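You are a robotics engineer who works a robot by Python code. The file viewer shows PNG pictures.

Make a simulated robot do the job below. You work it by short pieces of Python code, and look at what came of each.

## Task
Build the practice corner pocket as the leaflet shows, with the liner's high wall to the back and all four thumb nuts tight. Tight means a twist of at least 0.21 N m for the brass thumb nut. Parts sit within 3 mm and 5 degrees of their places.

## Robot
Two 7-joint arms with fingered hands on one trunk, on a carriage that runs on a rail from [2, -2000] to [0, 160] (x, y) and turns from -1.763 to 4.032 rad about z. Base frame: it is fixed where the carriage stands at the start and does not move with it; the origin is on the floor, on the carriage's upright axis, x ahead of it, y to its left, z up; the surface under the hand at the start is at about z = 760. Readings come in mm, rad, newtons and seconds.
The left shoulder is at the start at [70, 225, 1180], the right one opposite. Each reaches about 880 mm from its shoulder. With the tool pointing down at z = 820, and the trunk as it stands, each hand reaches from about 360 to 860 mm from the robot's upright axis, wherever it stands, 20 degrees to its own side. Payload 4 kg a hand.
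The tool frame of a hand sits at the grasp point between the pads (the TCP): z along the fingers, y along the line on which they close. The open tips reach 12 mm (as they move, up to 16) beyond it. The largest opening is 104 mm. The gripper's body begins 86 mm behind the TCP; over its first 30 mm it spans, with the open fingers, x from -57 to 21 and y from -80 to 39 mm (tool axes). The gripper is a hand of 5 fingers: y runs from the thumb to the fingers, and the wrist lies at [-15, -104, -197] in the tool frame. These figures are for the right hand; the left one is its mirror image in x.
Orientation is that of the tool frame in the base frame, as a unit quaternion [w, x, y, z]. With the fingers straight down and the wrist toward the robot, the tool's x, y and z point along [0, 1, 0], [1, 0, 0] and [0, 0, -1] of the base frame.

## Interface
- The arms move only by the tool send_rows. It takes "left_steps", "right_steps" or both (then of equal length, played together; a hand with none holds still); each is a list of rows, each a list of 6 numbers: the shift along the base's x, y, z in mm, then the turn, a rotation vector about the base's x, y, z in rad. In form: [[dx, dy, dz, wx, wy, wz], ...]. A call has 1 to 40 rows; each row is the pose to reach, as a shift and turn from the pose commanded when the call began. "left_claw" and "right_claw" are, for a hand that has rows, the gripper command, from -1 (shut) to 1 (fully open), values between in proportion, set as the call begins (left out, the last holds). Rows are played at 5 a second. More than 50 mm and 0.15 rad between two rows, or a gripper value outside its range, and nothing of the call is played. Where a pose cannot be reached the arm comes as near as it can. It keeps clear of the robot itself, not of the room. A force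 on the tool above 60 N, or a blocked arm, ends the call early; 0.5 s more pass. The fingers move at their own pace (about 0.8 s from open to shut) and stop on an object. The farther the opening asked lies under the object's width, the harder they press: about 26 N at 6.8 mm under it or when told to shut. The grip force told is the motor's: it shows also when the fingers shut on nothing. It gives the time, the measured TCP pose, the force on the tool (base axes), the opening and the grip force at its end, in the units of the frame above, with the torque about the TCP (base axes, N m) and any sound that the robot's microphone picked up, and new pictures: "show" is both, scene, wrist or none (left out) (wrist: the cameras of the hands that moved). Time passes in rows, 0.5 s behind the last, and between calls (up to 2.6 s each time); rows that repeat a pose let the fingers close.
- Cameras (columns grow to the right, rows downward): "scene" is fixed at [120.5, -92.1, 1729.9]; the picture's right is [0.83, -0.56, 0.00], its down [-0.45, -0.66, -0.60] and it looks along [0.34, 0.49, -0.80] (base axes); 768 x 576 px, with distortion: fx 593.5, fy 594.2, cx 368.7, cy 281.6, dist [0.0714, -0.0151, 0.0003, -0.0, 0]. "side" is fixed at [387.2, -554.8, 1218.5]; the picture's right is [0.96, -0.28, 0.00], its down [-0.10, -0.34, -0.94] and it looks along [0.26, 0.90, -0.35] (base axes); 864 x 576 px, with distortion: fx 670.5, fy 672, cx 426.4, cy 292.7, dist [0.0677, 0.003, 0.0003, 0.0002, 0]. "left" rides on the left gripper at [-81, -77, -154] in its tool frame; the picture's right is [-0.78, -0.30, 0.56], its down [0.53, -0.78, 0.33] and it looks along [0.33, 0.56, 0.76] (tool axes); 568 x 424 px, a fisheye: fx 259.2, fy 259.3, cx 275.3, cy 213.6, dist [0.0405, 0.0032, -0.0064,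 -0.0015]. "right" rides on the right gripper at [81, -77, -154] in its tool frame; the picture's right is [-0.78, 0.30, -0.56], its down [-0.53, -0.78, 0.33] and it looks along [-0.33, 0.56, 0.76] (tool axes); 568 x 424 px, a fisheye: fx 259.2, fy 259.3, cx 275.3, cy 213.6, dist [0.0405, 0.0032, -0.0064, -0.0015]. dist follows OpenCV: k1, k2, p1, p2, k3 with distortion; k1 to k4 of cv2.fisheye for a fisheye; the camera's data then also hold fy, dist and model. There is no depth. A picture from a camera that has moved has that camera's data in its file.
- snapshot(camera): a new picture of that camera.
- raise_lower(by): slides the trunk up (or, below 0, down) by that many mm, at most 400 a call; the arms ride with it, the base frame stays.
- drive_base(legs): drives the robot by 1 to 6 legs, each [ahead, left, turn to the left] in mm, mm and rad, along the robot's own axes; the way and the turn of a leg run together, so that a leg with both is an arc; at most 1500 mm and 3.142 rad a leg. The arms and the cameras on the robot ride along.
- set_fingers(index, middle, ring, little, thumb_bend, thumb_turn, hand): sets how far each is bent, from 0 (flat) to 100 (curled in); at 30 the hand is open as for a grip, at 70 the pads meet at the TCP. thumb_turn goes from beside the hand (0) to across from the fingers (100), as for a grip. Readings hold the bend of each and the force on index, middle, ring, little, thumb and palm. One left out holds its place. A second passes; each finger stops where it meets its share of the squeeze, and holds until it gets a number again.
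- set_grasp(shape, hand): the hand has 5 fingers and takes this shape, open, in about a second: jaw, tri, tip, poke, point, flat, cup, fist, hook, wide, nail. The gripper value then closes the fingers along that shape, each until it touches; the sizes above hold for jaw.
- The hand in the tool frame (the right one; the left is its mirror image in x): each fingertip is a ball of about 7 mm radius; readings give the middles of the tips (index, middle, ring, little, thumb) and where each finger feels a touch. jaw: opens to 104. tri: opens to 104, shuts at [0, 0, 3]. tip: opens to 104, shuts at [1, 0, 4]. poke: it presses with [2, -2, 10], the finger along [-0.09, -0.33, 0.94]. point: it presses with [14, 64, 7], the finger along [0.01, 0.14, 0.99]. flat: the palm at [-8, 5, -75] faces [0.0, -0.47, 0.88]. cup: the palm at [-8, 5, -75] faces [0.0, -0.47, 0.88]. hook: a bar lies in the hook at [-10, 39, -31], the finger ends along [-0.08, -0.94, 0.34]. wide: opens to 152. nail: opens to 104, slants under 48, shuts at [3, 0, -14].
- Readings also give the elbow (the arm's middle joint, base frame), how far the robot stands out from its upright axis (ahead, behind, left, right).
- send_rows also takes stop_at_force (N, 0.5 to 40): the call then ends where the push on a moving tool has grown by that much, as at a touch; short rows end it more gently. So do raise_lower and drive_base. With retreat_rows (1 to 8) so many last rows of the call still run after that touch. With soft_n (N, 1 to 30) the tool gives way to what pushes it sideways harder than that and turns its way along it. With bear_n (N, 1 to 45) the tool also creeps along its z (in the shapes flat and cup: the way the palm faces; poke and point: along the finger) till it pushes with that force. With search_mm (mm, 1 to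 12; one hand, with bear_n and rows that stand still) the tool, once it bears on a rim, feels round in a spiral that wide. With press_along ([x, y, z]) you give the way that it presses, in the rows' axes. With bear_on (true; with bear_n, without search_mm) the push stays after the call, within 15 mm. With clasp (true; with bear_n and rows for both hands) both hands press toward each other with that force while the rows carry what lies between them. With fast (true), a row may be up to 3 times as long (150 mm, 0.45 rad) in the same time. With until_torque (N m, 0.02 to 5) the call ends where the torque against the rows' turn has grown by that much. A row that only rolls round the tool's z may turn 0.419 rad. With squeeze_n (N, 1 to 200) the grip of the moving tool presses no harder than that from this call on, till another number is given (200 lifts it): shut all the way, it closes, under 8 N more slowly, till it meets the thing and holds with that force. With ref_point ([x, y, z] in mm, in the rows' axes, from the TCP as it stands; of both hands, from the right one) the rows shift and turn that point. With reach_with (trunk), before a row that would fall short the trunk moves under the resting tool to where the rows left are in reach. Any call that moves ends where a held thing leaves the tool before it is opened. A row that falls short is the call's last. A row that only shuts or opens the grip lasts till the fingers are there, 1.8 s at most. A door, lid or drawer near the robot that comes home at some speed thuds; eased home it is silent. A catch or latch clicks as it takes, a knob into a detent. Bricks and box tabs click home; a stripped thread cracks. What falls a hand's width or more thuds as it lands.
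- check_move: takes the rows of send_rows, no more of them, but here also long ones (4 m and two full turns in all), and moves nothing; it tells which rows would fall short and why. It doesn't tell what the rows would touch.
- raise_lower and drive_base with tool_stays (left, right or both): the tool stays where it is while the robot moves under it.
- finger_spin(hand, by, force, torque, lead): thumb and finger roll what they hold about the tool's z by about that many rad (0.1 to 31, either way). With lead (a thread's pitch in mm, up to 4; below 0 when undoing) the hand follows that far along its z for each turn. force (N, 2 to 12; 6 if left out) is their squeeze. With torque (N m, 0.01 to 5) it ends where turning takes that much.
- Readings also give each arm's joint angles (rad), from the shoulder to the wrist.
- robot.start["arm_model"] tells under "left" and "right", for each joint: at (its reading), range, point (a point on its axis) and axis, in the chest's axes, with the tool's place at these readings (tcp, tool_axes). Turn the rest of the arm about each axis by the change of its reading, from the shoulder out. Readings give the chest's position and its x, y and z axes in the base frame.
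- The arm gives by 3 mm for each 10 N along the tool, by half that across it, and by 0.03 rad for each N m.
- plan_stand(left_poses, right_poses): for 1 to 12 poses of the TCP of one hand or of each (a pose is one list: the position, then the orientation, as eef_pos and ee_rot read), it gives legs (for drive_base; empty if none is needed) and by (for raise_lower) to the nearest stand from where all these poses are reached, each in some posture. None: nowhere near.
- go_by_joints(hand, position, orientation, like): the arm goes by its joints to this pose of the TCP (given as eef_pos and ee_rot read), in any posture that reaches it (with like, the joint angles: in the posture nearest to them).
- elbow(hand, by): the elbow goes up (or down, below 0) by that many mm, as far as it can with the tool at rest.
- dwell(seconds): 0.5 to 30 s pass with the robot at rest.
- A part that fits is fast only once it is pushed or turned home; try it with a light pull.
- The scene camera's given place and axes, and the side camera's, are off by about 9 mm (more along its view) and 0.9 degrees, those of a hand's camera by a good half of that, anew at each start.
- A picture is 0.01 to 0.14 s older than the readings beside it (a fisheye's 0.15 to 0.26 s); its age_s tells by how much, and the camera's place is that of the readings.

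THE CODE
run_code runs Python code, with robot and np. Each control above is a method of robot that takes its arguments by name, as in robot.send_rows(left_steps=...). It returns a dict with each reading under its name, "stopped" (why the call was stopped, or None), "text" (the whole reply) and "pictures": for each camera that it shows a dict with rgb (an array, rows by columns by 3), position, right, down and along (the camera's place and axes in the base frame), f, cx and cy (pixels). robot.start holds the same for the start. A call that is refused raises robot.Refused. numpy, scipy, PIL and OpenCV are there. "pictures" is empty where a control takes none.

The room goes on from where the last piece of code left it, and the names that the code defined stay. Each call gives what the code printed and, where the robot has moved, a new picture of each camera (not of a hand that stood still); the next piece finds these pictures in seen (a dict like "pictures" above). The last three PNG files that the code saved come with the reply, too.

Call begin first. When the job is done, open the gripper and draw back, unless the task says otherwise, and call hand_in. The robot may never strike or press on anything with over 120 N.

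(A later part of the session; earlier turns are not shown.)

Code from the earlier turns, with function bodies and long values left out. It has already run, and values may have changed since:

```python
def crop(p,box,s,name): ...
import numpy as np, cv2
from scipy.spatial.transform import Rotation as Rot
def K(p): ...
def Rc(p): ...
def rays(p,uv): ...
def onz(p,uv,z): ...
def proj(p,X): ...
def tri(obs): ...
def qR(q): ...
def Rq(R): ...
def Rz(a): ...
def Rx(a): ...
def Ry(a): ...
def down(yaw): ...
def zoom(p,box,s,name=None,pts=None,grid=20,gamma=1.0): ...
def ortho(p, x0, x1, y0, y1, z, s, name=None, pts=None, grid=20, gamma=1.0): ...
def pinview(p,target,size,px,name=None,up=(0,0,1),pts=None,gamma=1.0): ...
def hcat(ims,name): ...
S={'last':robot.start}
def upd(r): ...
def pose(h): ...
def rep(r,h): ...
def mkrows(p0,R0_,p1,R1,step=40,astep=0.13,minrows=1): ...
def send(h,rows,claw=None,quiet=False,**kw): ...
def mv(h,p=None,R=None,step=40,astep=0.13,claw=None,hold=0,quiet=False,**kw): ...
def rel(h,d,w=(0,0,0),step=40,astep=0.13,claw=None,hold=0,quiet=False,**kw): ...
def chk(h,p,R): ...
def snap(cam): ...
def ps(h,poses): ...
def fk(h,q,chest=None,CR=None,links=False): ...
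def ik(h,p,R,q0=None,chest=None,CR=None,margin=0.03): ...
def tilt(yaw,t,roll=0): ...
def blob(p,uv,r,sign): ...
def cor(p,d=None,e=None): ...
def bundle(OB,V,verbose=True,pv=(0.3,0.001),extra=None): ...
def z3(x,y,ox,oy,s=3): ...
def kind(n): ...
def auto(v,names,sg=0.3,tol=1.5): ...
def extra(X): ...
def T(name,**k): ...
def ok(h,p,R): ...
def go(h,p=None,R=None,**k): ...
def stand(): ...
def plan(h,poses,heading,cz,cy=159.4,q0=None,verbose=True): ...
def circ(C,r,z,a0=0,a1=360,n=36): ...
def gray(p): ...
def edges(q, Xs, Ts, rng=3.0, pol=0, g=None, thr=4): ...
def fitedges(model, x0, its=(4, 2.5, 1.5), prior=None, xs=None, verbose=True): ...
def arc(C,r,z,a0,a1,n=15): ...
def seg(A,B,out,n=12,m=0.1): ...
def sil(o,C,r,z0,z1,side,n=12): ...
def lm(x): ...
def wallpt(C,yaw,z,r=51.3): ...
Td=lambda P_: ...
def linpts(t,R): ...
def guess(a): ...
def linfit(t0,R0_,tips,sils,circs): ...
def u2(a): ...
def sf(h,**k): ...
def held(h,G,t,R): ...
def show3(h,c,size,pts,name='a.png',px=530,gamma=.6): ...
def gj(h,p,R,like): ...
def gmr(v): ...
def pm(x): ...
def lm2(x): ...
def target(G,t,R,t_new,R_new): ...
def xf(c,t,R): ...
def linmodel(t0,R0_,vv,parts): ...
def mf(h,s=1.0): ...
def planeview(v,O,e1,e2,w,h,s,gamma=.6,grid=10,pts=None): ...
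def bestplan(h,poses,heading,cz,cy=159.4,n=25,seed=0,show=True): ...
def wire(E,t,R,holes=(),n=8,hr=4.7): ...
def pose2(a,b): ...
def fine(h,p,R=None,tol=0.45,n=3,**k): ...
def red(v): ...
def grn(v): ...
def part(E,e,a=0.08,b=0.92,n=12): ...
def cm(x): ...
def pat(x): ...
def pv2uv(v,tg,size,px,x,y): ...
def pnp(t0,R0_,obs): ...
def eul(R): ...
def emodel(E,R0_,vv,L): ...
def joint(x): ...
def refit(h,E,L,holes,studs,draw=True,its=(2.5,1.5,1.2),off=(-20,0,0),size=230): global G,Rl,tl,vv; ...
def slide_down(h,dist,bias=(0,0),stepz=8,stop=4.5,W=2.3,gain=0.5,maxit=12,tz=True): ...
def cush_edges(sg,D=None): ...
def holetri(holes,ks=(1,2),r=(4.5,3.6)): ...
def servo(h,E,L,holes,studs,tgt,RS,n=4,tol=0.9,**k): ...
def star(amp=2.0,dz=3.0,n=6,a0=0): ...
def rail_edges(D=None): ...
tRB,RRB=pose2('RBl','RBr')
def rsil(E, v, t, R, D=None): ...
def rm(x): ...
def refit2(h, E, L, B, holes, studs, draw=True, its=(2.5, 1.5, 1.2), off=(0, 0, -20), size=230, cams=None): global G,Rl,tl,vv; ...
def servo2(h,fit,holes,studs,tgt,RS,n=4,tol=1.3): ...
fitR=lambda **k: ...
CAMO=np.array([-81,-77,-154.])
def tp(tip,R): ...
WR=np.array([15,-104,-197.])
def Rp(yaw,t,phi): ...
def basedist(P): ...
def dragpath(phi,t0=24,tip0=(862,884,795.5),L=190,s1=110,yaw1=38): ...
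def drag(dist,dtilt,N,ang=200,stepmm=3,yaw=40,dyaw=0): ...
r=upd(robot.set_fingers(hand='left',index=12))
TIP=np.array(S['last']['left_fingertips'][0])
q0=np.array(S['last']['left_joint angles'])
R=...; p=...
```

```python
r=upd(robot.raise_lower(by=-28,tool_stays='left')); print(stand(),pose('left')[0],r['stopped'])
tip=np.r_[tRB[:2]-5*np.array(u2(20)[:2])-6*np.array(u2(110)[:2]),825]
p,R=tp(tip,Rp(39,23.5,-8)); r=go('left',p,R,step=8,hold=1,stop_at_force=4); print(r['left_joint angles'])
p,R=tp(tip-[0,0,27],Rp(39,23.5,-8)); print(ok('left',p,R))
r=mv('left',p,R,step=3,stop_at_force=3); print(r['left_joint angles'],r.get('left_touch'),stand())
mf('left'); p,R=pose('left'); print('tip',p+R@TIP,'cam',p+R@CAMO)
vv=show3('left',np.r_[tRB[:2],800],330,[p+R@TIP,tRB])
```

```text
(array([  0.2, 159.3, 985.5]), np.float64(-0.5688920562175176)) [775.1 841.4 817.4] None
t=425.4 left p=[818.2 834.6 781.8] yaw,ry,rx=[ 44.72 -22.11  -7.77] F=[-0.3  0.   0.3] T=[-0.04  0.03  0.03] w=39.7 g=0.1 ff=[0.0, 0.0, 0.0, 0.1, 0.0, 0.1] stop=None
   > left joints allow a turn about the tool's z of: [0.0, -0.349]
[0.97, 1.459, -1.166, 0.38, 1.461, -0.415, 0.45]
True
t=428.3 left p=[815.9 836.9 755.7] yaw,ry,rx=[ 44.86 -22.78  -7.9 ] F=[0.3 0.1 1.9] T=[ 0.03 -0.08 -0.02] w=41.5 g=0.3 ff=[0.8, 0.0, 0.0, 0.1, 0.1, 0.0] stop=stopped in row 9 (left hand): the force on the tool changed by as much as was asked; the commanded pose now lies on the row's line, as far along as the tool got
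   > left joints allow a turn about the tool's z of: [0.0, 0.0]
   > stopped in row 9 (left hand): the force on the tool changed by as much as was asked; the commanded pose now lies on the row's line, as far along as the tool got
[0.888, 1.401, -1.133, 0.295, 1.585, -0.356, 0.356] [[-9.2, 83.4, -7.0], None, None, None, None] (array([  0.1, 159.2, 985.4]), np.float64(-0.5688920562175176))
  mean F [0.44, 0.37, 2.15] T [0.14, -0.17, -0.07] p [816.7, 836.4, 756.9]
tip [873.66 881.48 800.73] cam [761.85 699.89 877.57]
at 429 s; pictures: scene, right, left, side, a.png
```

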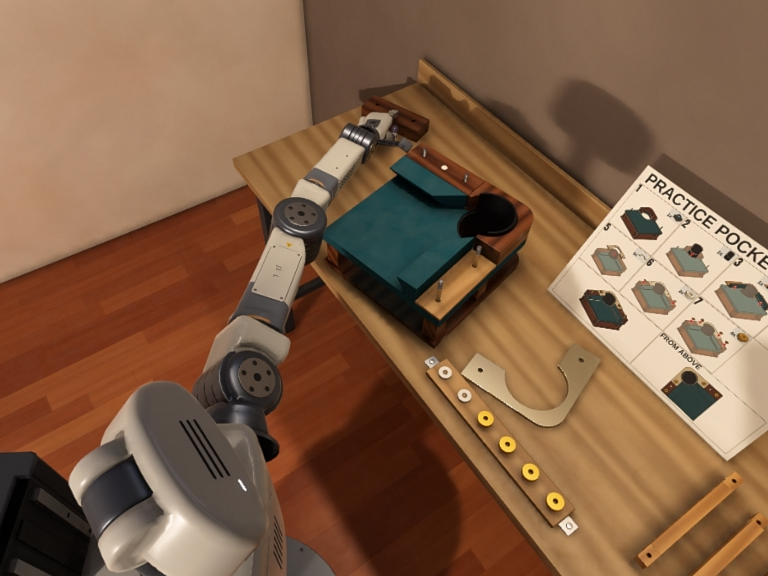

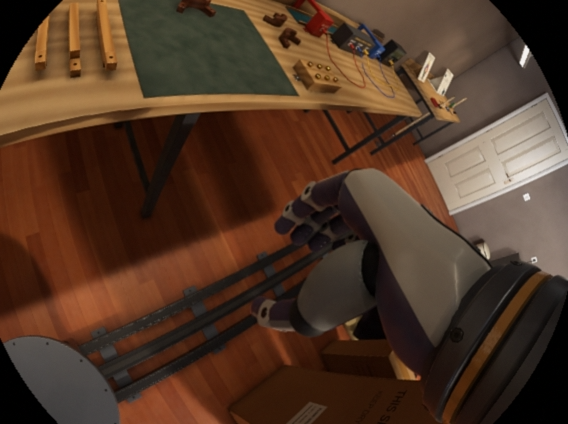

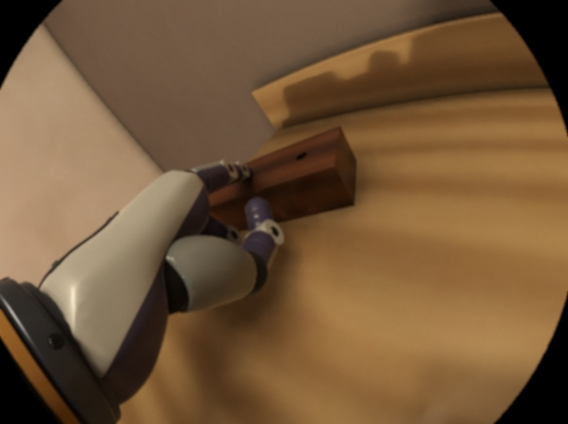

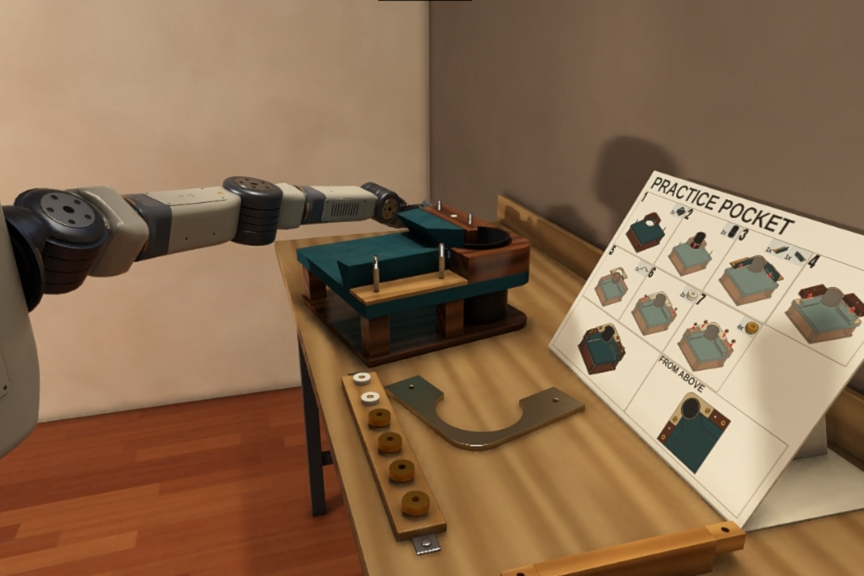

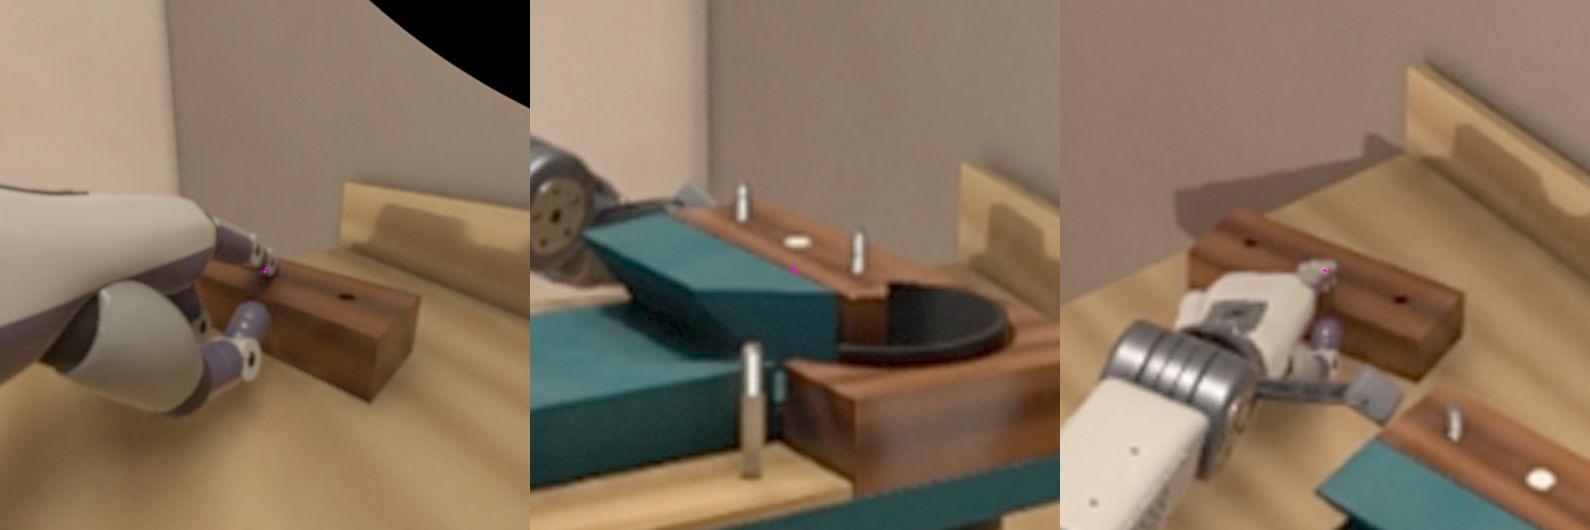

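```python
def drag(dist,dtilt,N,ang=200,stepmm=3,yaw=40,dyaw=0,pre=3):
    p,R=pose('left'); n=int(np.ceil(dist/stepmm)); rows=[]
    for k in range(1,n+1):
        f=k/n; w=Rot.from_matrix(Rz(yaw+dyaw*f)@Ry(dtilt*f)@Rz(-yaw)).as_rotvec()
        rows.append(list(np.r_[np.array(u2(ang)[:2])*dist*f,0,w]))
    r=send('left',[[0]*6]*pre+rows+[rows[-1]],bear_n=N,press_along=[0,0,-1],ref_point=list(map(float,R@TIP)))
    p,R=pose('left'); print('tip',p+R@np.array(r['left_fingertips'][0]),'cam',p+R@CAMO,r.get('left_touch'),r['left_fingertips'][0]); return r
r=drag(12,3,7,stepmm=2,pre=5)
mf('left',0.5)
p,R=pose('left')
vv=show3('left',np.r_[tRB[:2],800],330,[p+R@TIP,tRB])
```

```text
t=432.2 left p=[805.8 832.1 755.9] yaw,ry,rx=[ 44.43 -21.04  -7.52] F=[2.6 0.6 7.9] T=[ 0.32 -0.34 -0.09] w=41.7 g=4.0 ff=[7.6, 0.0, 0.1, 0.1, 0.0, 0.0] stop=None
   > left joints allow a turn about the tool's z of: [0.0, -0.524]
tip [863.86 878.24 799.52] cam [754.74 697.8  880.65] [[-8.2, 84.0, -9.1], None, None, None, None] [-9.5, 84.5, -13.1]
  mean F [2.5, 1.44, 7.58] T [0.34, -0.47, -0.06] p [804.6, 834.1, 757.9]
at 433 s; pictures: scene, left, side, a.png
```

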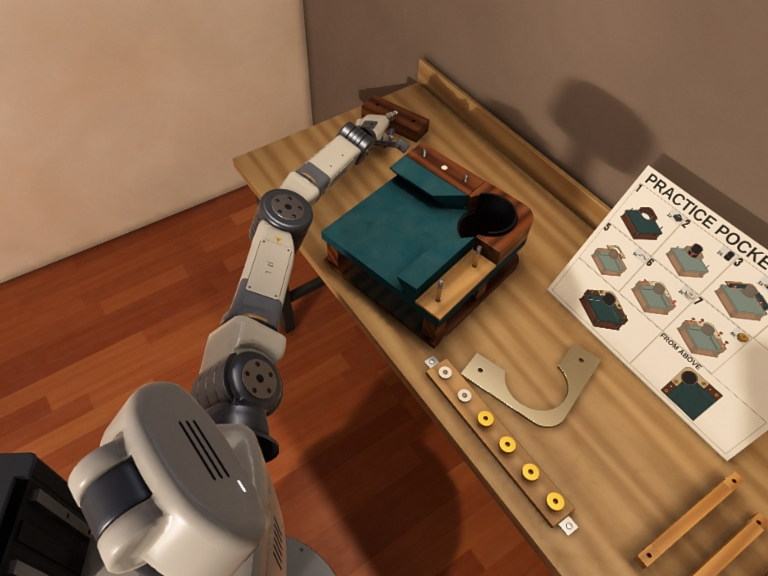

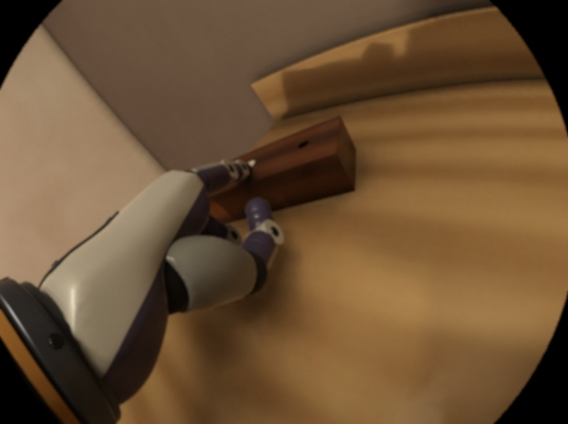

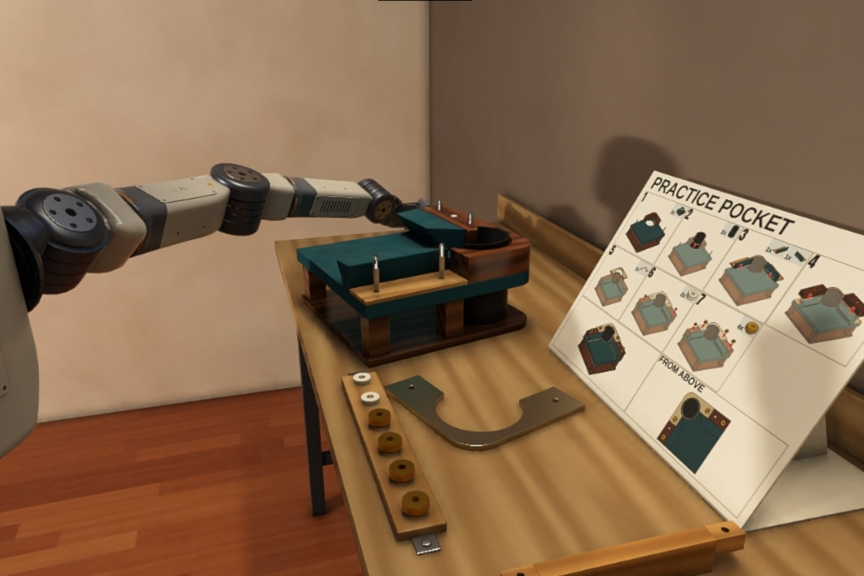

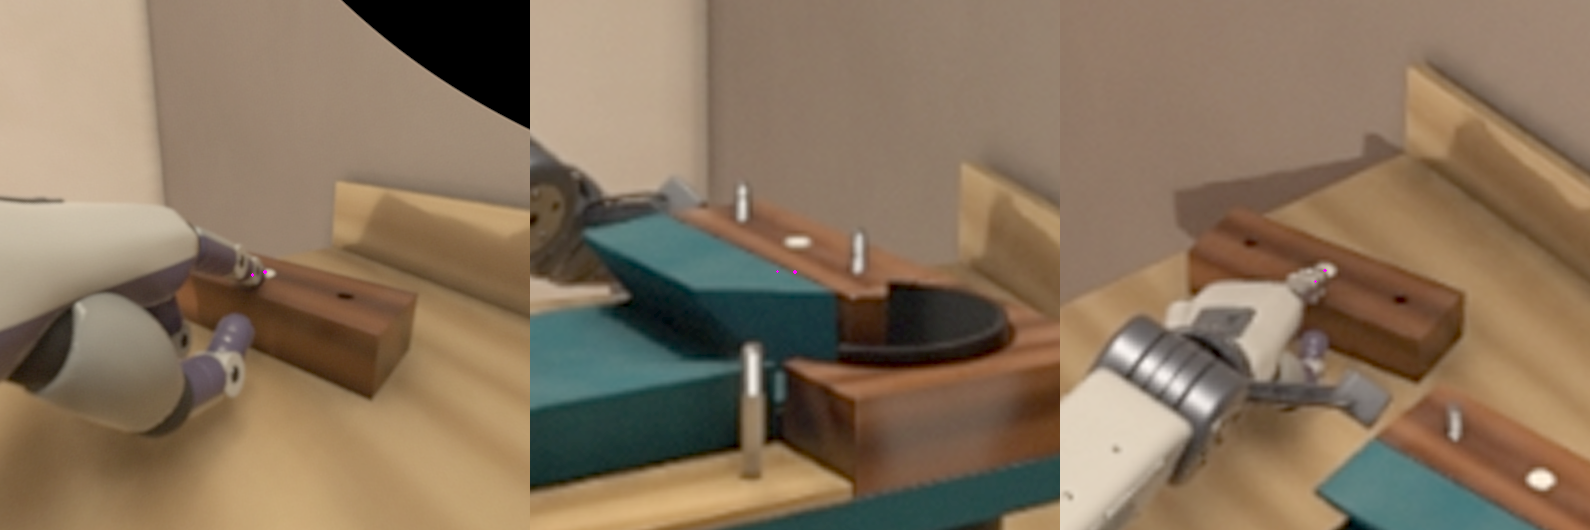

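```python
r=rel('left',[-6,-2,32],step=8,hold=2)
TIP=np.array(r['left_fingertips'][0]); AX=(TIP-WR)/np.linalg.norm(TIP-WR); print(TIP)
HN=tRB-55*RRB[:,1]; print('near hole',HN)
vl=cor(snap('left')); vs=cor(snap('scene'))
ob=[(v,blob(v,proj(v,HN[None])[0],rr,-1)) for v,rr in ((vl,6),(vs,3))]
print(tri(ob),[onz(v,uv,795.5) for v,uv in ob])
q0=np.array(S['last']['left_joint angles'])
for yaw in (24,28,32):
  for t in (18,22):
    for phi in (-10,-20):
        p,R=tp(np.r_[HN[:2],800],Rp(yaw,t,phi)); o=plan('left',[(p,R)],-0.569,985,q0=q0,verbose=False)[0]
        L=fk('left',o[0],np.array([0,159.4,985]),Rz(np.degrees(-.569)),True)[2]; fa=np.linspace(L[3],L[5],12)
        print(yaw,t,phi,'err %.1f %.3f'%o[1:],'q4 %.2f'%o[0][3],'fore %.0f'%basedist(fa).min(),'cam',(p+R@CAMO).round(),'%.0f'%basedist([p+R@CAMO])[0],'thumbk',(p+R@[-15,-15,-25]).round(),'littlek',(p+R@[42,20,-35]).round(),'midk',(p+R@[10,35,-20]).round())
```

```text
t=434.3 left p=[797.7 829.2 784. ] yaw,ry,rx=[ 44.71 -19.55  -7.66] F=[ 0.4  0.9 -0.2] T=[ 0.02 -0.03 -0.03] w=39.4 g=0.0 ff=[0.0, 0.1, 0.0, 0.0, 0.0, 0.0] stop=None
   > left joints allow a turn about the tool's z of: [0.0, -0.698]
[ -8.2  82.3 -10.1]
near hole [895.96 837.72 795.47]
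(array([892.35, 832.81, 799.86]), array([0.41, 0.41])) [array([897.52, 837.41, 795.5 ]), array([895.92, 837.63, 795.5 ])]
24 18 -10 err 7.4 0.013 q4 0.12 fore 81 cam [753. 694. 902.] 37 thumbk [815. 783. 787.] littlek [813. 850. 798.] midk [845. 830. 793.]
24 18 -20 err 7.3 0.013 q4 0.12 fore 81 cam [759. 699. 916.] 43 thumbk [820. 775. 792.] littlek [813. 843. 793.] midk [847. 825. 792.]
24 22 -10 err 3.2 0.005 q4 0.12 fore 70 cam [747. 691. 889.] 35 thumbk [816. 784. 781.] littlek [813. 850. 793.] midk [846. 830. 790.]
24 22 -20 err 3.1 0.005 q4 0.12 fore 70 cam [752. 696. 903.] 39 thumbk [821. 776. 786.] littlek [813. 843. 788.] midk [847. 825. 789.]
28 18 -10 err 2.7 0.005 q4 0.12 fore 79 cam [764. 684. 902.] 25 thumbk [819. 778. 787.] littlek [812. 844. 798.] midk [846. 826. 793.]
28 18 -20 err 2.7 0.005 q4 0.12 fore 80 cam [769. 690. 916.] 33 thumbk [824. 770. 792.] littlek [812. 837. 793.] midk [848. 821. 792.]
28 22 -10 err 0.0 0.000 q4 0.29 fore 72 cam [758. 681. 889.] 23 thumbk [820. 778. 781.] littlek [813. 844. 793.] midk [847. 827. 790.]
28 22 -20 err 0.0 0.000 q4 0.29 fore 72 cam [763. 686. 903.] 27 thumbk [825. 771. 786.] littlek [813. 837. 788.] midk [848. 822. 789.]
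32 18 -10 err 0.0 0.000 q4 0.24 fore 72 cam [775. 676. 902.] 14 thumbk [823. 772. 787.] littlek [812. 838. 798.] midk [847. 823. 793.]
32 18 -20 err 0.0 0.000 q4 0.24 fore 72 cam [780. 681. 916.] 24 thumbk [829. 765. 792.] littlek [813. 831. 793.] midk [849. 818. 792.]
32 22 -10 err 0.0 0.000 q4 0.41 fore 73 cam [769. 672. 889.] 12 thumbk [824. 773. 781.] littlek [812. 839. 793.] midk [847. 823. 790.]
32 22 -20 err 0.0 0.000 q4 0.41 fore 73 cam [773. 677. 903.] 16 thumbk [830. 766. 786.] littlek [813. 831. 788.] midk [849. 818. 789.]
at 434 s; pictures: scene, left, side
```

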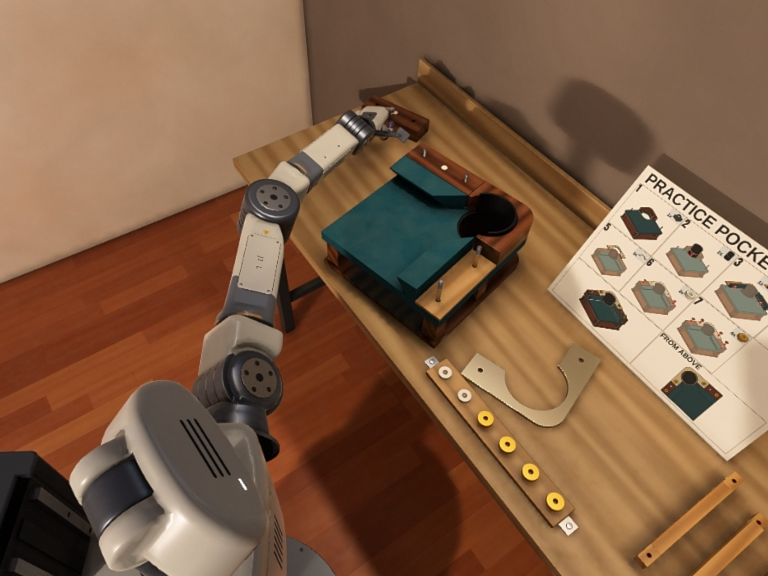

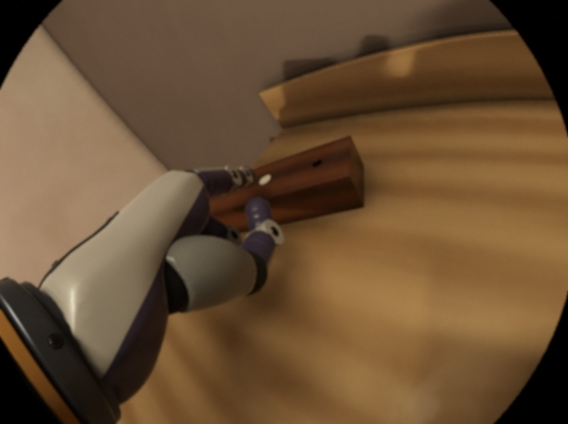

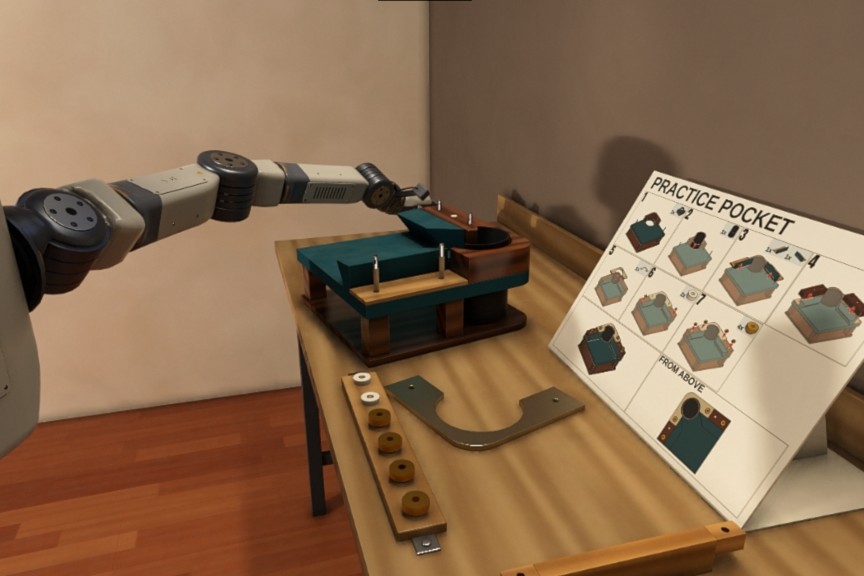

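```python
for yaw in (30,34,38):
  for t in (17,21):
    for phi in (-35,-50,-65):
        p,R=tp(np.r_[HN[:2],800],Rp(yaw,t,phi)); o=plan('left',[(p,R)],-0.569,985,q0=q0,verbose=False)[0]
        L=fk('left',o[0],np.array([0,159.4,985]),Rz(np.degrees(-.569)),True)[2]; fa=np.linspace(L[3],L[5],12)
        print(yaw,t,phi,'err %.1f'%o[1],'q4 %.2f'%o[0][3],'fore %.0f'%basedist(fa).min(),'cam',(p+R@CAMO).round(),'%.0f'%basedist([p+R@CAMO])[0],'thumbk',(p+R@[-15,-15,-25]).round(),'littlek',(p+R@[46,20,-35]).round(),'midk',(p+R@[10,35,-20]).round(),'side',(p+R@[58,20,-70]).round())
```

```text
30 17 -35 err 2.1 q4 0.12 fore 75 cam [782. 699. 939.] 52 thumbk [836. 760. 803.] littlek [812. 824. 786.] midk [851. 812. 793.] side [788. 838. 810.]
30 17 -50 err 2.1 q4 0.12 fore 75 cam [784. 717. 955.] 76 thumbk [845. 755. 815.] littlek [816. 811. 783.] midk [855. 806. 795.] side [788. 826. 801.]
30 17 -65 err 2.1 q4 0.12 fore 75 cam [782. 737. 968.] 99 thumbk [853. 753. 828.] littlek [822. 797. 782.] midk [860. 801. 799.] side [790. 812. 795.]
30 21 -35 err 0.0 q4 0.33 fore 75 cam [774. 695. 927.] 42 thumbk [836. 760. 797.] littlek [813. 825. 781.] midk [852. 813. 790.] side [787. 838. 804.]
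30 21 -50 err 0.0 q4 0.33 fore 74 cam [775. 711. 944.] 65 thumbk [844. 754. 809.] littlek [817. 811. 777.] midk [856. 806. 792.] side [788. 826. 794.]
30 21 -65 err 0.0 q4 0.33 fore 74 cam [772. 731. 957.] 89 thumbk [852. 753. 823.] littlek [823. 798. 777.] midk [860. 801. 795.] side [791. 813. 788.]
34 17 -35 err 0.0 q4 0.24 fore 66 cam [792. 692. 939.] 47 thumbk [841. 756. 803.] littlek [813. 818. 786.] midk [853. 809. 793.] side [788. 831. 810.]
34 17 -50 err 0.0 q4 0.24 fore 66 cam [793. 709. 955.] 71 thumbk [851. 751. 815.] littlek [818. 805. 783.] midk [858. 803. 795.] side [789. 819. 801.]
34 17 -65 err 0.0 q4 0.24 fore 66 cam [789. 729. 968.] 93 thumbk [859. 751. 828.] littlek [825. 792. 782.] midk [863. 798. 799.] side [792. 805. 795.]
34 21 -35 err 0.0 q4 0.42 fore 66 cam [784. 687. 927.] 34 thumbk [841. 756. 797.] littlek [814. 819. 781.] midk [854. 810. 790.] side [787. 830. 804.]
34 21 -50 err 0.0 q4 0.42 fore 66 cam [784. 703. 944.] 58 thumbk [850. 751. 809.] littlek [819. 806. 777.] midk [858. 804. 792.] side [789. 819. 794.]
34 21 -65 err 0.0 q4 0.42 fore 66 cam [780. 723. 957.] 82 thumbk [858. 750. 823.] littlek [826. 793. 777.] midk [863. 798. 795.] side [793. 805. 788.]
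38 17 -35 err 0.0 q4 0.33 fore 56 cam [802. 685. 939.] 45 thumbk [847. 752. 803.] littlek [815. 813. 786.] midk [855. 807. 793.] side [789. 823. 810.]
38 17 -50 err 0.0 q4 0.33 fore 56 cam [802. 702. 955.] 68 thumbk [857. 748. 815.] littlek [820. 800. 783.] midk [860. 801. 795.] side [790. 811. 801.]
38 17 -65 err 0.0 q4 0.33 fore 55 cam [797. 722. 968.] 89 thumbk [865. 748. 828.] littlek [828. 788. 782.] midk [866. 796. 799.] side [795. 798. 795.]
38 21 -35 err 0.0 q4 0.47 fore 52 cam [795. 679. 927.] 30 thumbk [847. 752. 797.] littlek [816. 813. 781.] midk [856. 807. 790.] side [788. 823. 804.]
38 21 -50 err 0.0 q4 0.47 fore 52 cam [794. 696. 944.] 54 thumbk [856. 748. 809.] littlek [822. 801. 777.] midk [861. 801. 792.] side [791. 811. 794.]
38 21 -65 err 0.0 q4 0.47 fore 52 cam [788. 715. 957.] 76 thumbk [864. 747. 823.] littlek [829. 788. 777.] midk [866. 796. 795.] side [795. 798. 788.]
at 434 s; pictures: none, as the robot has not moved
```

```python
Rh=Rp(33,18.5,-42)
p,R=tp([872,868,850],Rh); r=go('left',p,R,step=15,astep=.08,hold=1,stop_at_force=5); print(r['left_joint angles'])
p,R=tp(np.r_[HN[:2],813],Rh); r=go('left',p,R,step=8,hold=3,stop_at_force=4); print(r['left_joint angles'])
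p,R=pose('left'); tipc=p+R@np.array(r['left_fingertips'][0]); print(tipc)
vv=show3('left',HN+[0,0,8],110,[tipc,HN])
```

```text
t=437.4 left p=[831.5 798.4 831.2] yaw,ry,rx=[ 60.86  -5.76 -36.27] F=[ 0.3 -0.1  0.2] T=[-0.02 -0.03  0.  ] w=39.4 g=0.0 ff=[0.0, 0.0, 0.1, 0.1, 0.0, 0.0] stop=None
   > left joints allow a turn about the tool's z of: [0.175, -0.175]
[1.052, 1.478, -0.937, 0.358, 1.621, -0.628, 0.592]
t=440.4 left p=[855.8 766.9 790.1] yaw,ry,rx=[ 60.1   -5.78 -36.3 ] F=[ 0.3  0.2 -0.6] T=[ 0.06  0.01 -0.02] w=39.4 g=0.1 ff=[0.0, 0.0, 0.1, 0.0, 0.1, 0.1] stop=None
   > left joints allow a turn about the tool's z of: [0.175, -0.175]
[1.004, 1.388, -0.939, 0.323, 1.614, -0.555, 0.63]
[896.51 836.44 811.31]
at 440 s; pictures: scene, left, side, a.png
```

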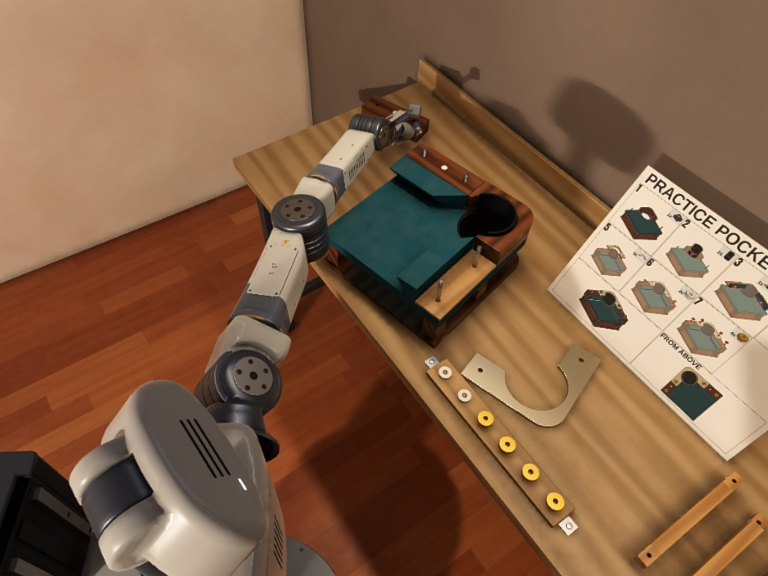

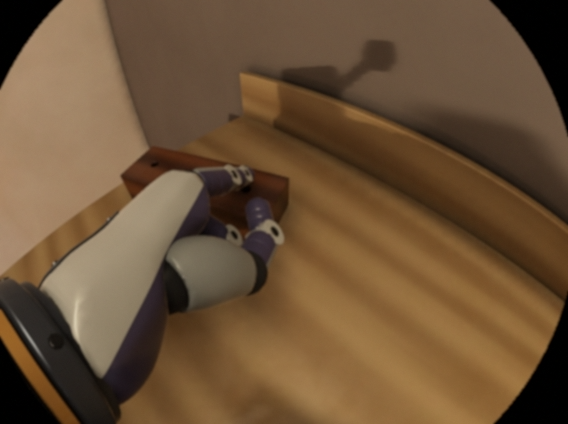

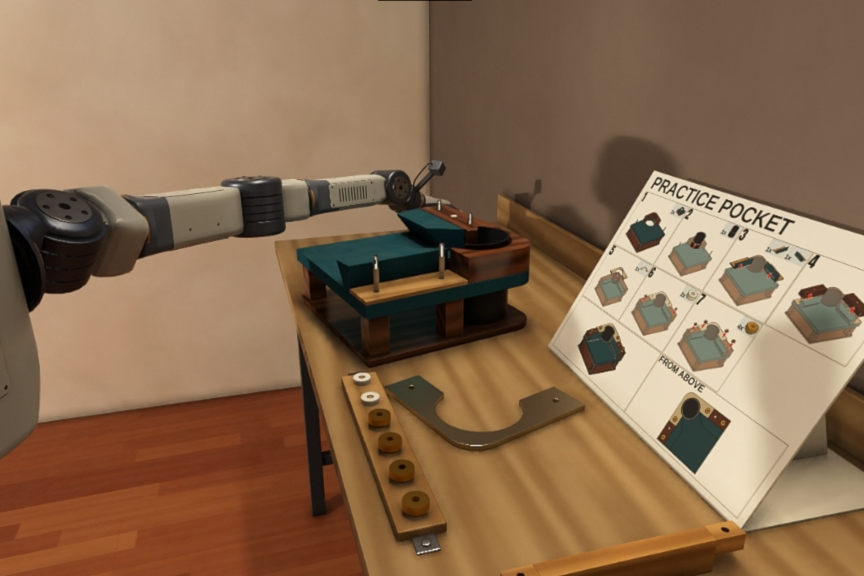

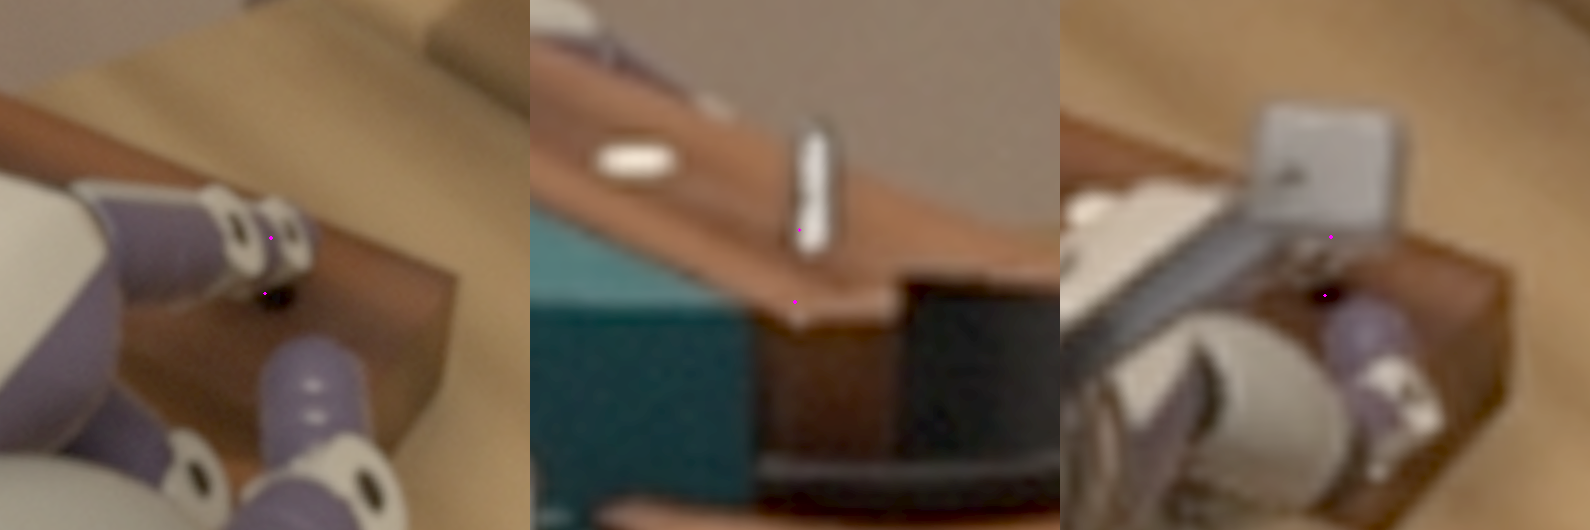

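```python
p,R=pose('left'); tipc=p+R@TIP
d=np.r_[HN[:2]+1.0*np.array(u2(25)[:2])-tipc[:2],-15]
r=rel('left',d,step=2,stop_at_force=3); p,R=pose('left'); print(p+R@np.array(r['left_fingertips'][0]),r.get('left_touch'))
r=drag(14,2,5,ang=195,stepmm=2,pre=5,yaw=33)
mf('left',0.5)
p,R=pose('left'); tipc=p+R@np.array(S['last']['left_fingertips'][0])
vv=show3('left',HN+[0,0,8],170,[tipc,HN])
```

```text
t=442.6 left p=[856.5 769.1 774.6] yaw,ry,rx=[ 60.05  -5.99 -36.13] F=[-0.3 -1.3  2.1] T=[ 0.12 -0.1   0.  ] w=41.4 g=1.4 ff=[2.3, 0.0, 0.0, 0.0, 0.0, 0.0] stop=None
   > left joints allow a turn about the tool's z of: [0.0, 0.0]
[897.6  840.51 800.03] [[-7.4, 87.5, -9.2], None, None, None, None]
t=445.6 left p=[842.3 766.2 767.7] yaw,ry,rx=[ 59.83  -4.74 -34.95] F=[0.5 0.5 2.7] T=[ 0.22 -0.13 -0.12] w=49.0 g=1.5 ff=[3.2, 0.0, 0.0, 0.0, 0.1, 0.1] stop=None
   > left joints allow a turn about the tool's z of: [0.175, -0.349]
tip [888.08 846.91 802.01] cam [777.69 698.5  933.37] [[-11.7, 93.7, -18.1], None, None, None, None] [-14.4, 95.3, -22.3]
  mean F [0.71, 0.06, 3.58] T [0.25, -0.11, -0.1] p [842.2, 766.1, 767.7]
at 446 s; pictures: scene, left, side, a.png
```

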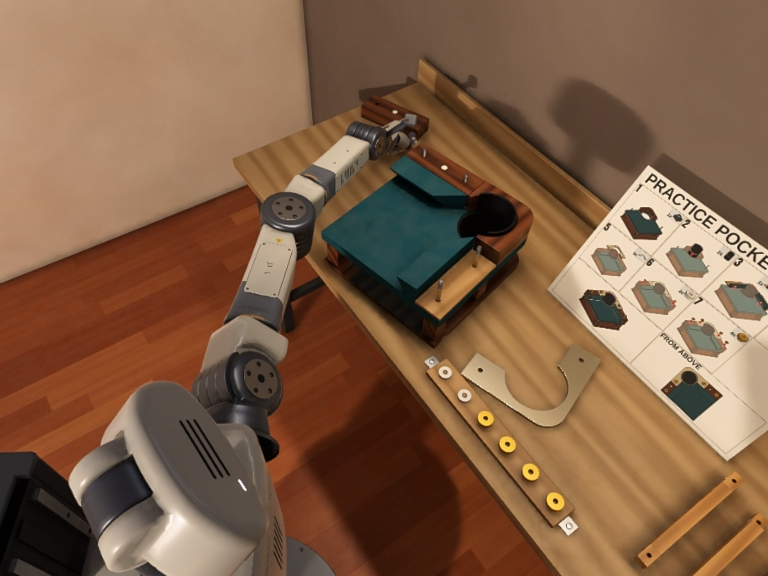

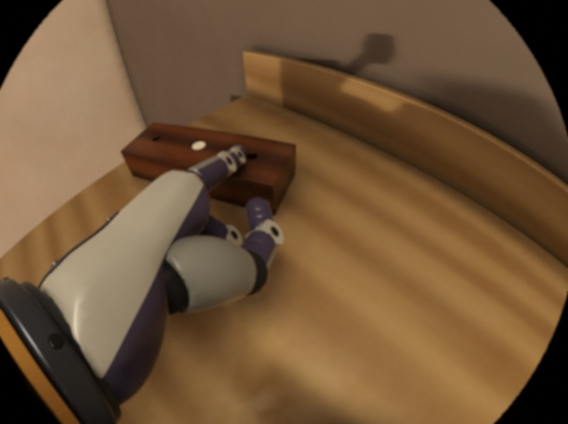

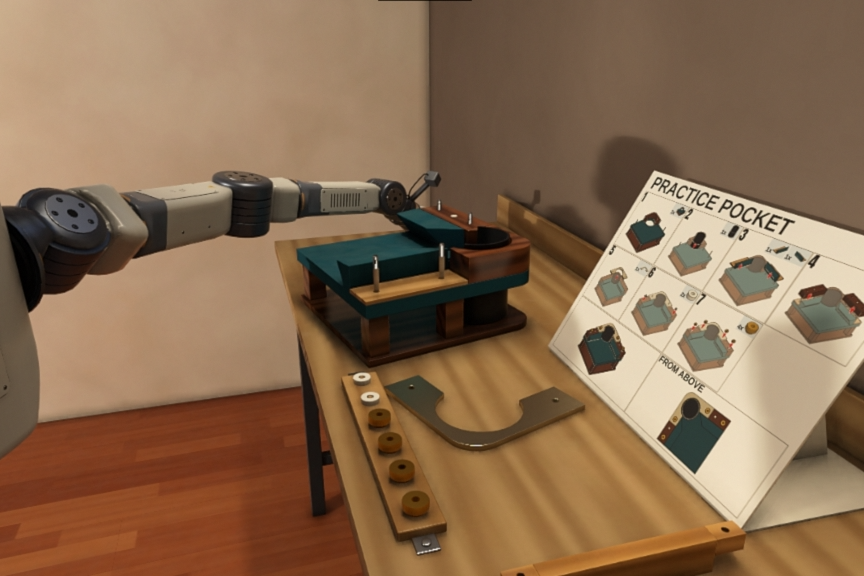

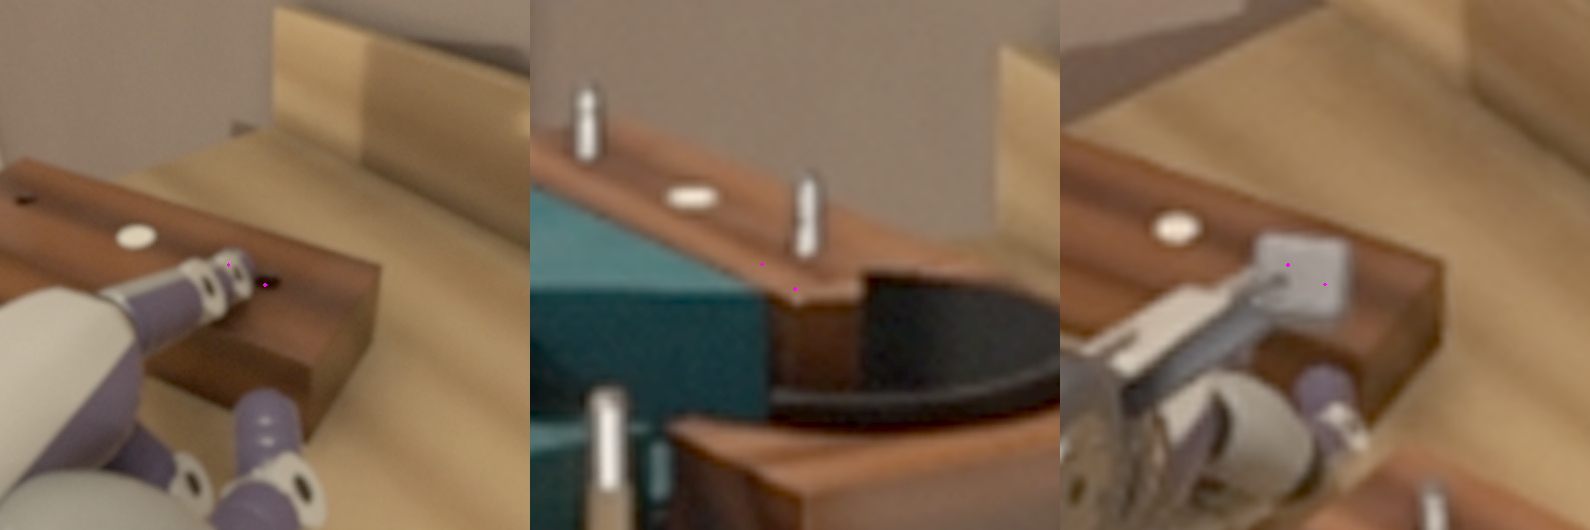

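```python
print(S['last']['left_bend'],S['last']['left_fingertips'])
def tipnow():
    p,R=pose('left'); return p+R@np.array(S['last']['left_fingertips'][0])
def st(d,n=1,**kw):
    r=send('left',[list(np.r_[np.array(d)*(k+1)/n,0,0,0]) for k in range(n)]+[list(np.r_[d,0,0,0])]*2,quiet=True,**kw)
    print('tip',tipnow(),'F',r.get('left_mean force',r['left_force']),'ff',r['left_finger forces'][:5],'bend',r['left_bend'][0],r['left_fingertips'][0],r['stopped']); return r
for k in range(5): st([1.6,-1.8,0])
```

```text
[0.0, 100.0, 100.0, 100.0, 99.0, 87.0] [[-14.4, 95.3, -22.3], [9.7, -6.6, -58.0], [25.5, -10.0, -62.8], [36.9, -10.2, -66.7], [-18.0, 31.3, -27.1]]
tip [888.4  846.4  800.22] F [0.22, 0.32, 2.48] ff [2.9, 0.0, 0.1, 0.1, 0.0] bend 0.0 [-12.9, 95.0, -22.6] None
tip [887.03 846.4  801.02] F [-0.66, 0.54, 3.04] ff [3.1, 0.0, 0.0, 0.0, 0.0] bend 0.0 [-11.7, 95.1, -23.0] None
tip [889.43 843.8  801.42] F [-1.42, 0.29, 3.41] ff [3.0, 0.0, 0.1, 0.1, 0.0] bend 0.0 [-11.7, 95.1, -23.0] None
tip [891.33 842.6  800.52] F [-0.32, 0.86, 3.47] ff [2.9, 0.0, 0.0, 0.0, 0.1] bend 0.0 [-11.7, 95.1, -23.0] None
tip [892.81 839.98 800.33] F [-0.58, 0.64, 2.45] ff [3.0, 0.1, 0.0, 0.0, 0.0] bend 0.0 [-11.3, 96.1, -22.7] None
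at 450 s; pictures: scene, left, side
```

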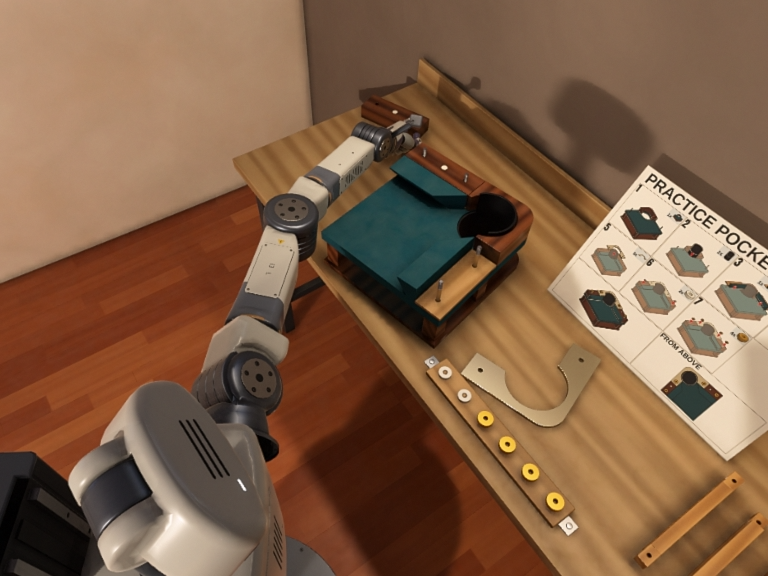

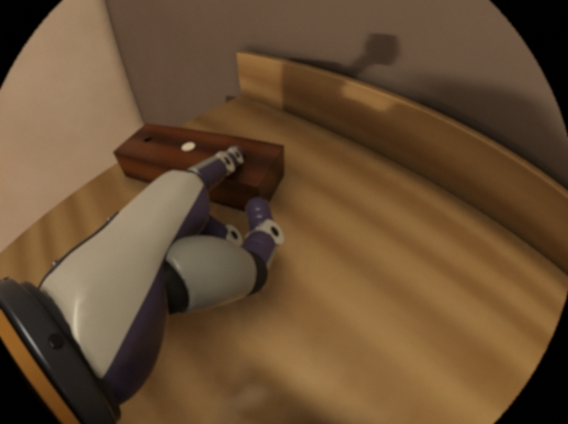

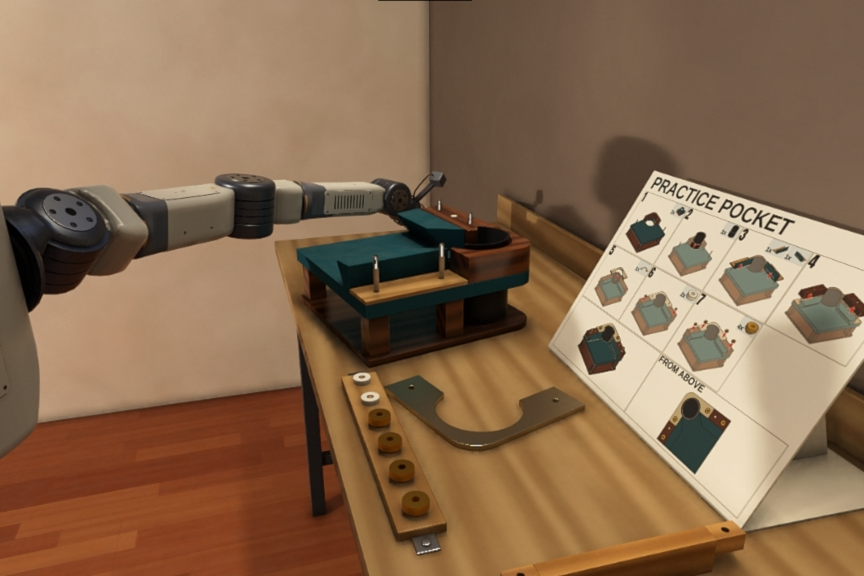

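```python
for k in range(3): st([1.3,-1.0,-0.7])
tipc=tipnow()
vv=show3('left',HN+[0,0,4],90,[tipc,HN])
```

```text
tip [893.41 840.38 800.73] F [-0.63, 0.9, 2.74] ff [3.0, 0.0, 0.0, 0.1, 0.1] bend 0.0 [-11.3, 96.1, -22.7] None
tip [894.94 840.14 799.77] F [-0.29, 1.37, 3.43] ff [3.3, 0.0, 0.1, 0.0, 0.0] bend 0.0 [-11.7, 95.7, -23.7] None
tip [896.64 838.8  799.83] F [-0.48, 0.87, 3.44] ff [3.7, 0.0, 0.0, 0.0, 0.0] bend 0.0 [-11.7, 95.7, -23.7] None
at 452 s; pictures: scene, left, side, a.png
```

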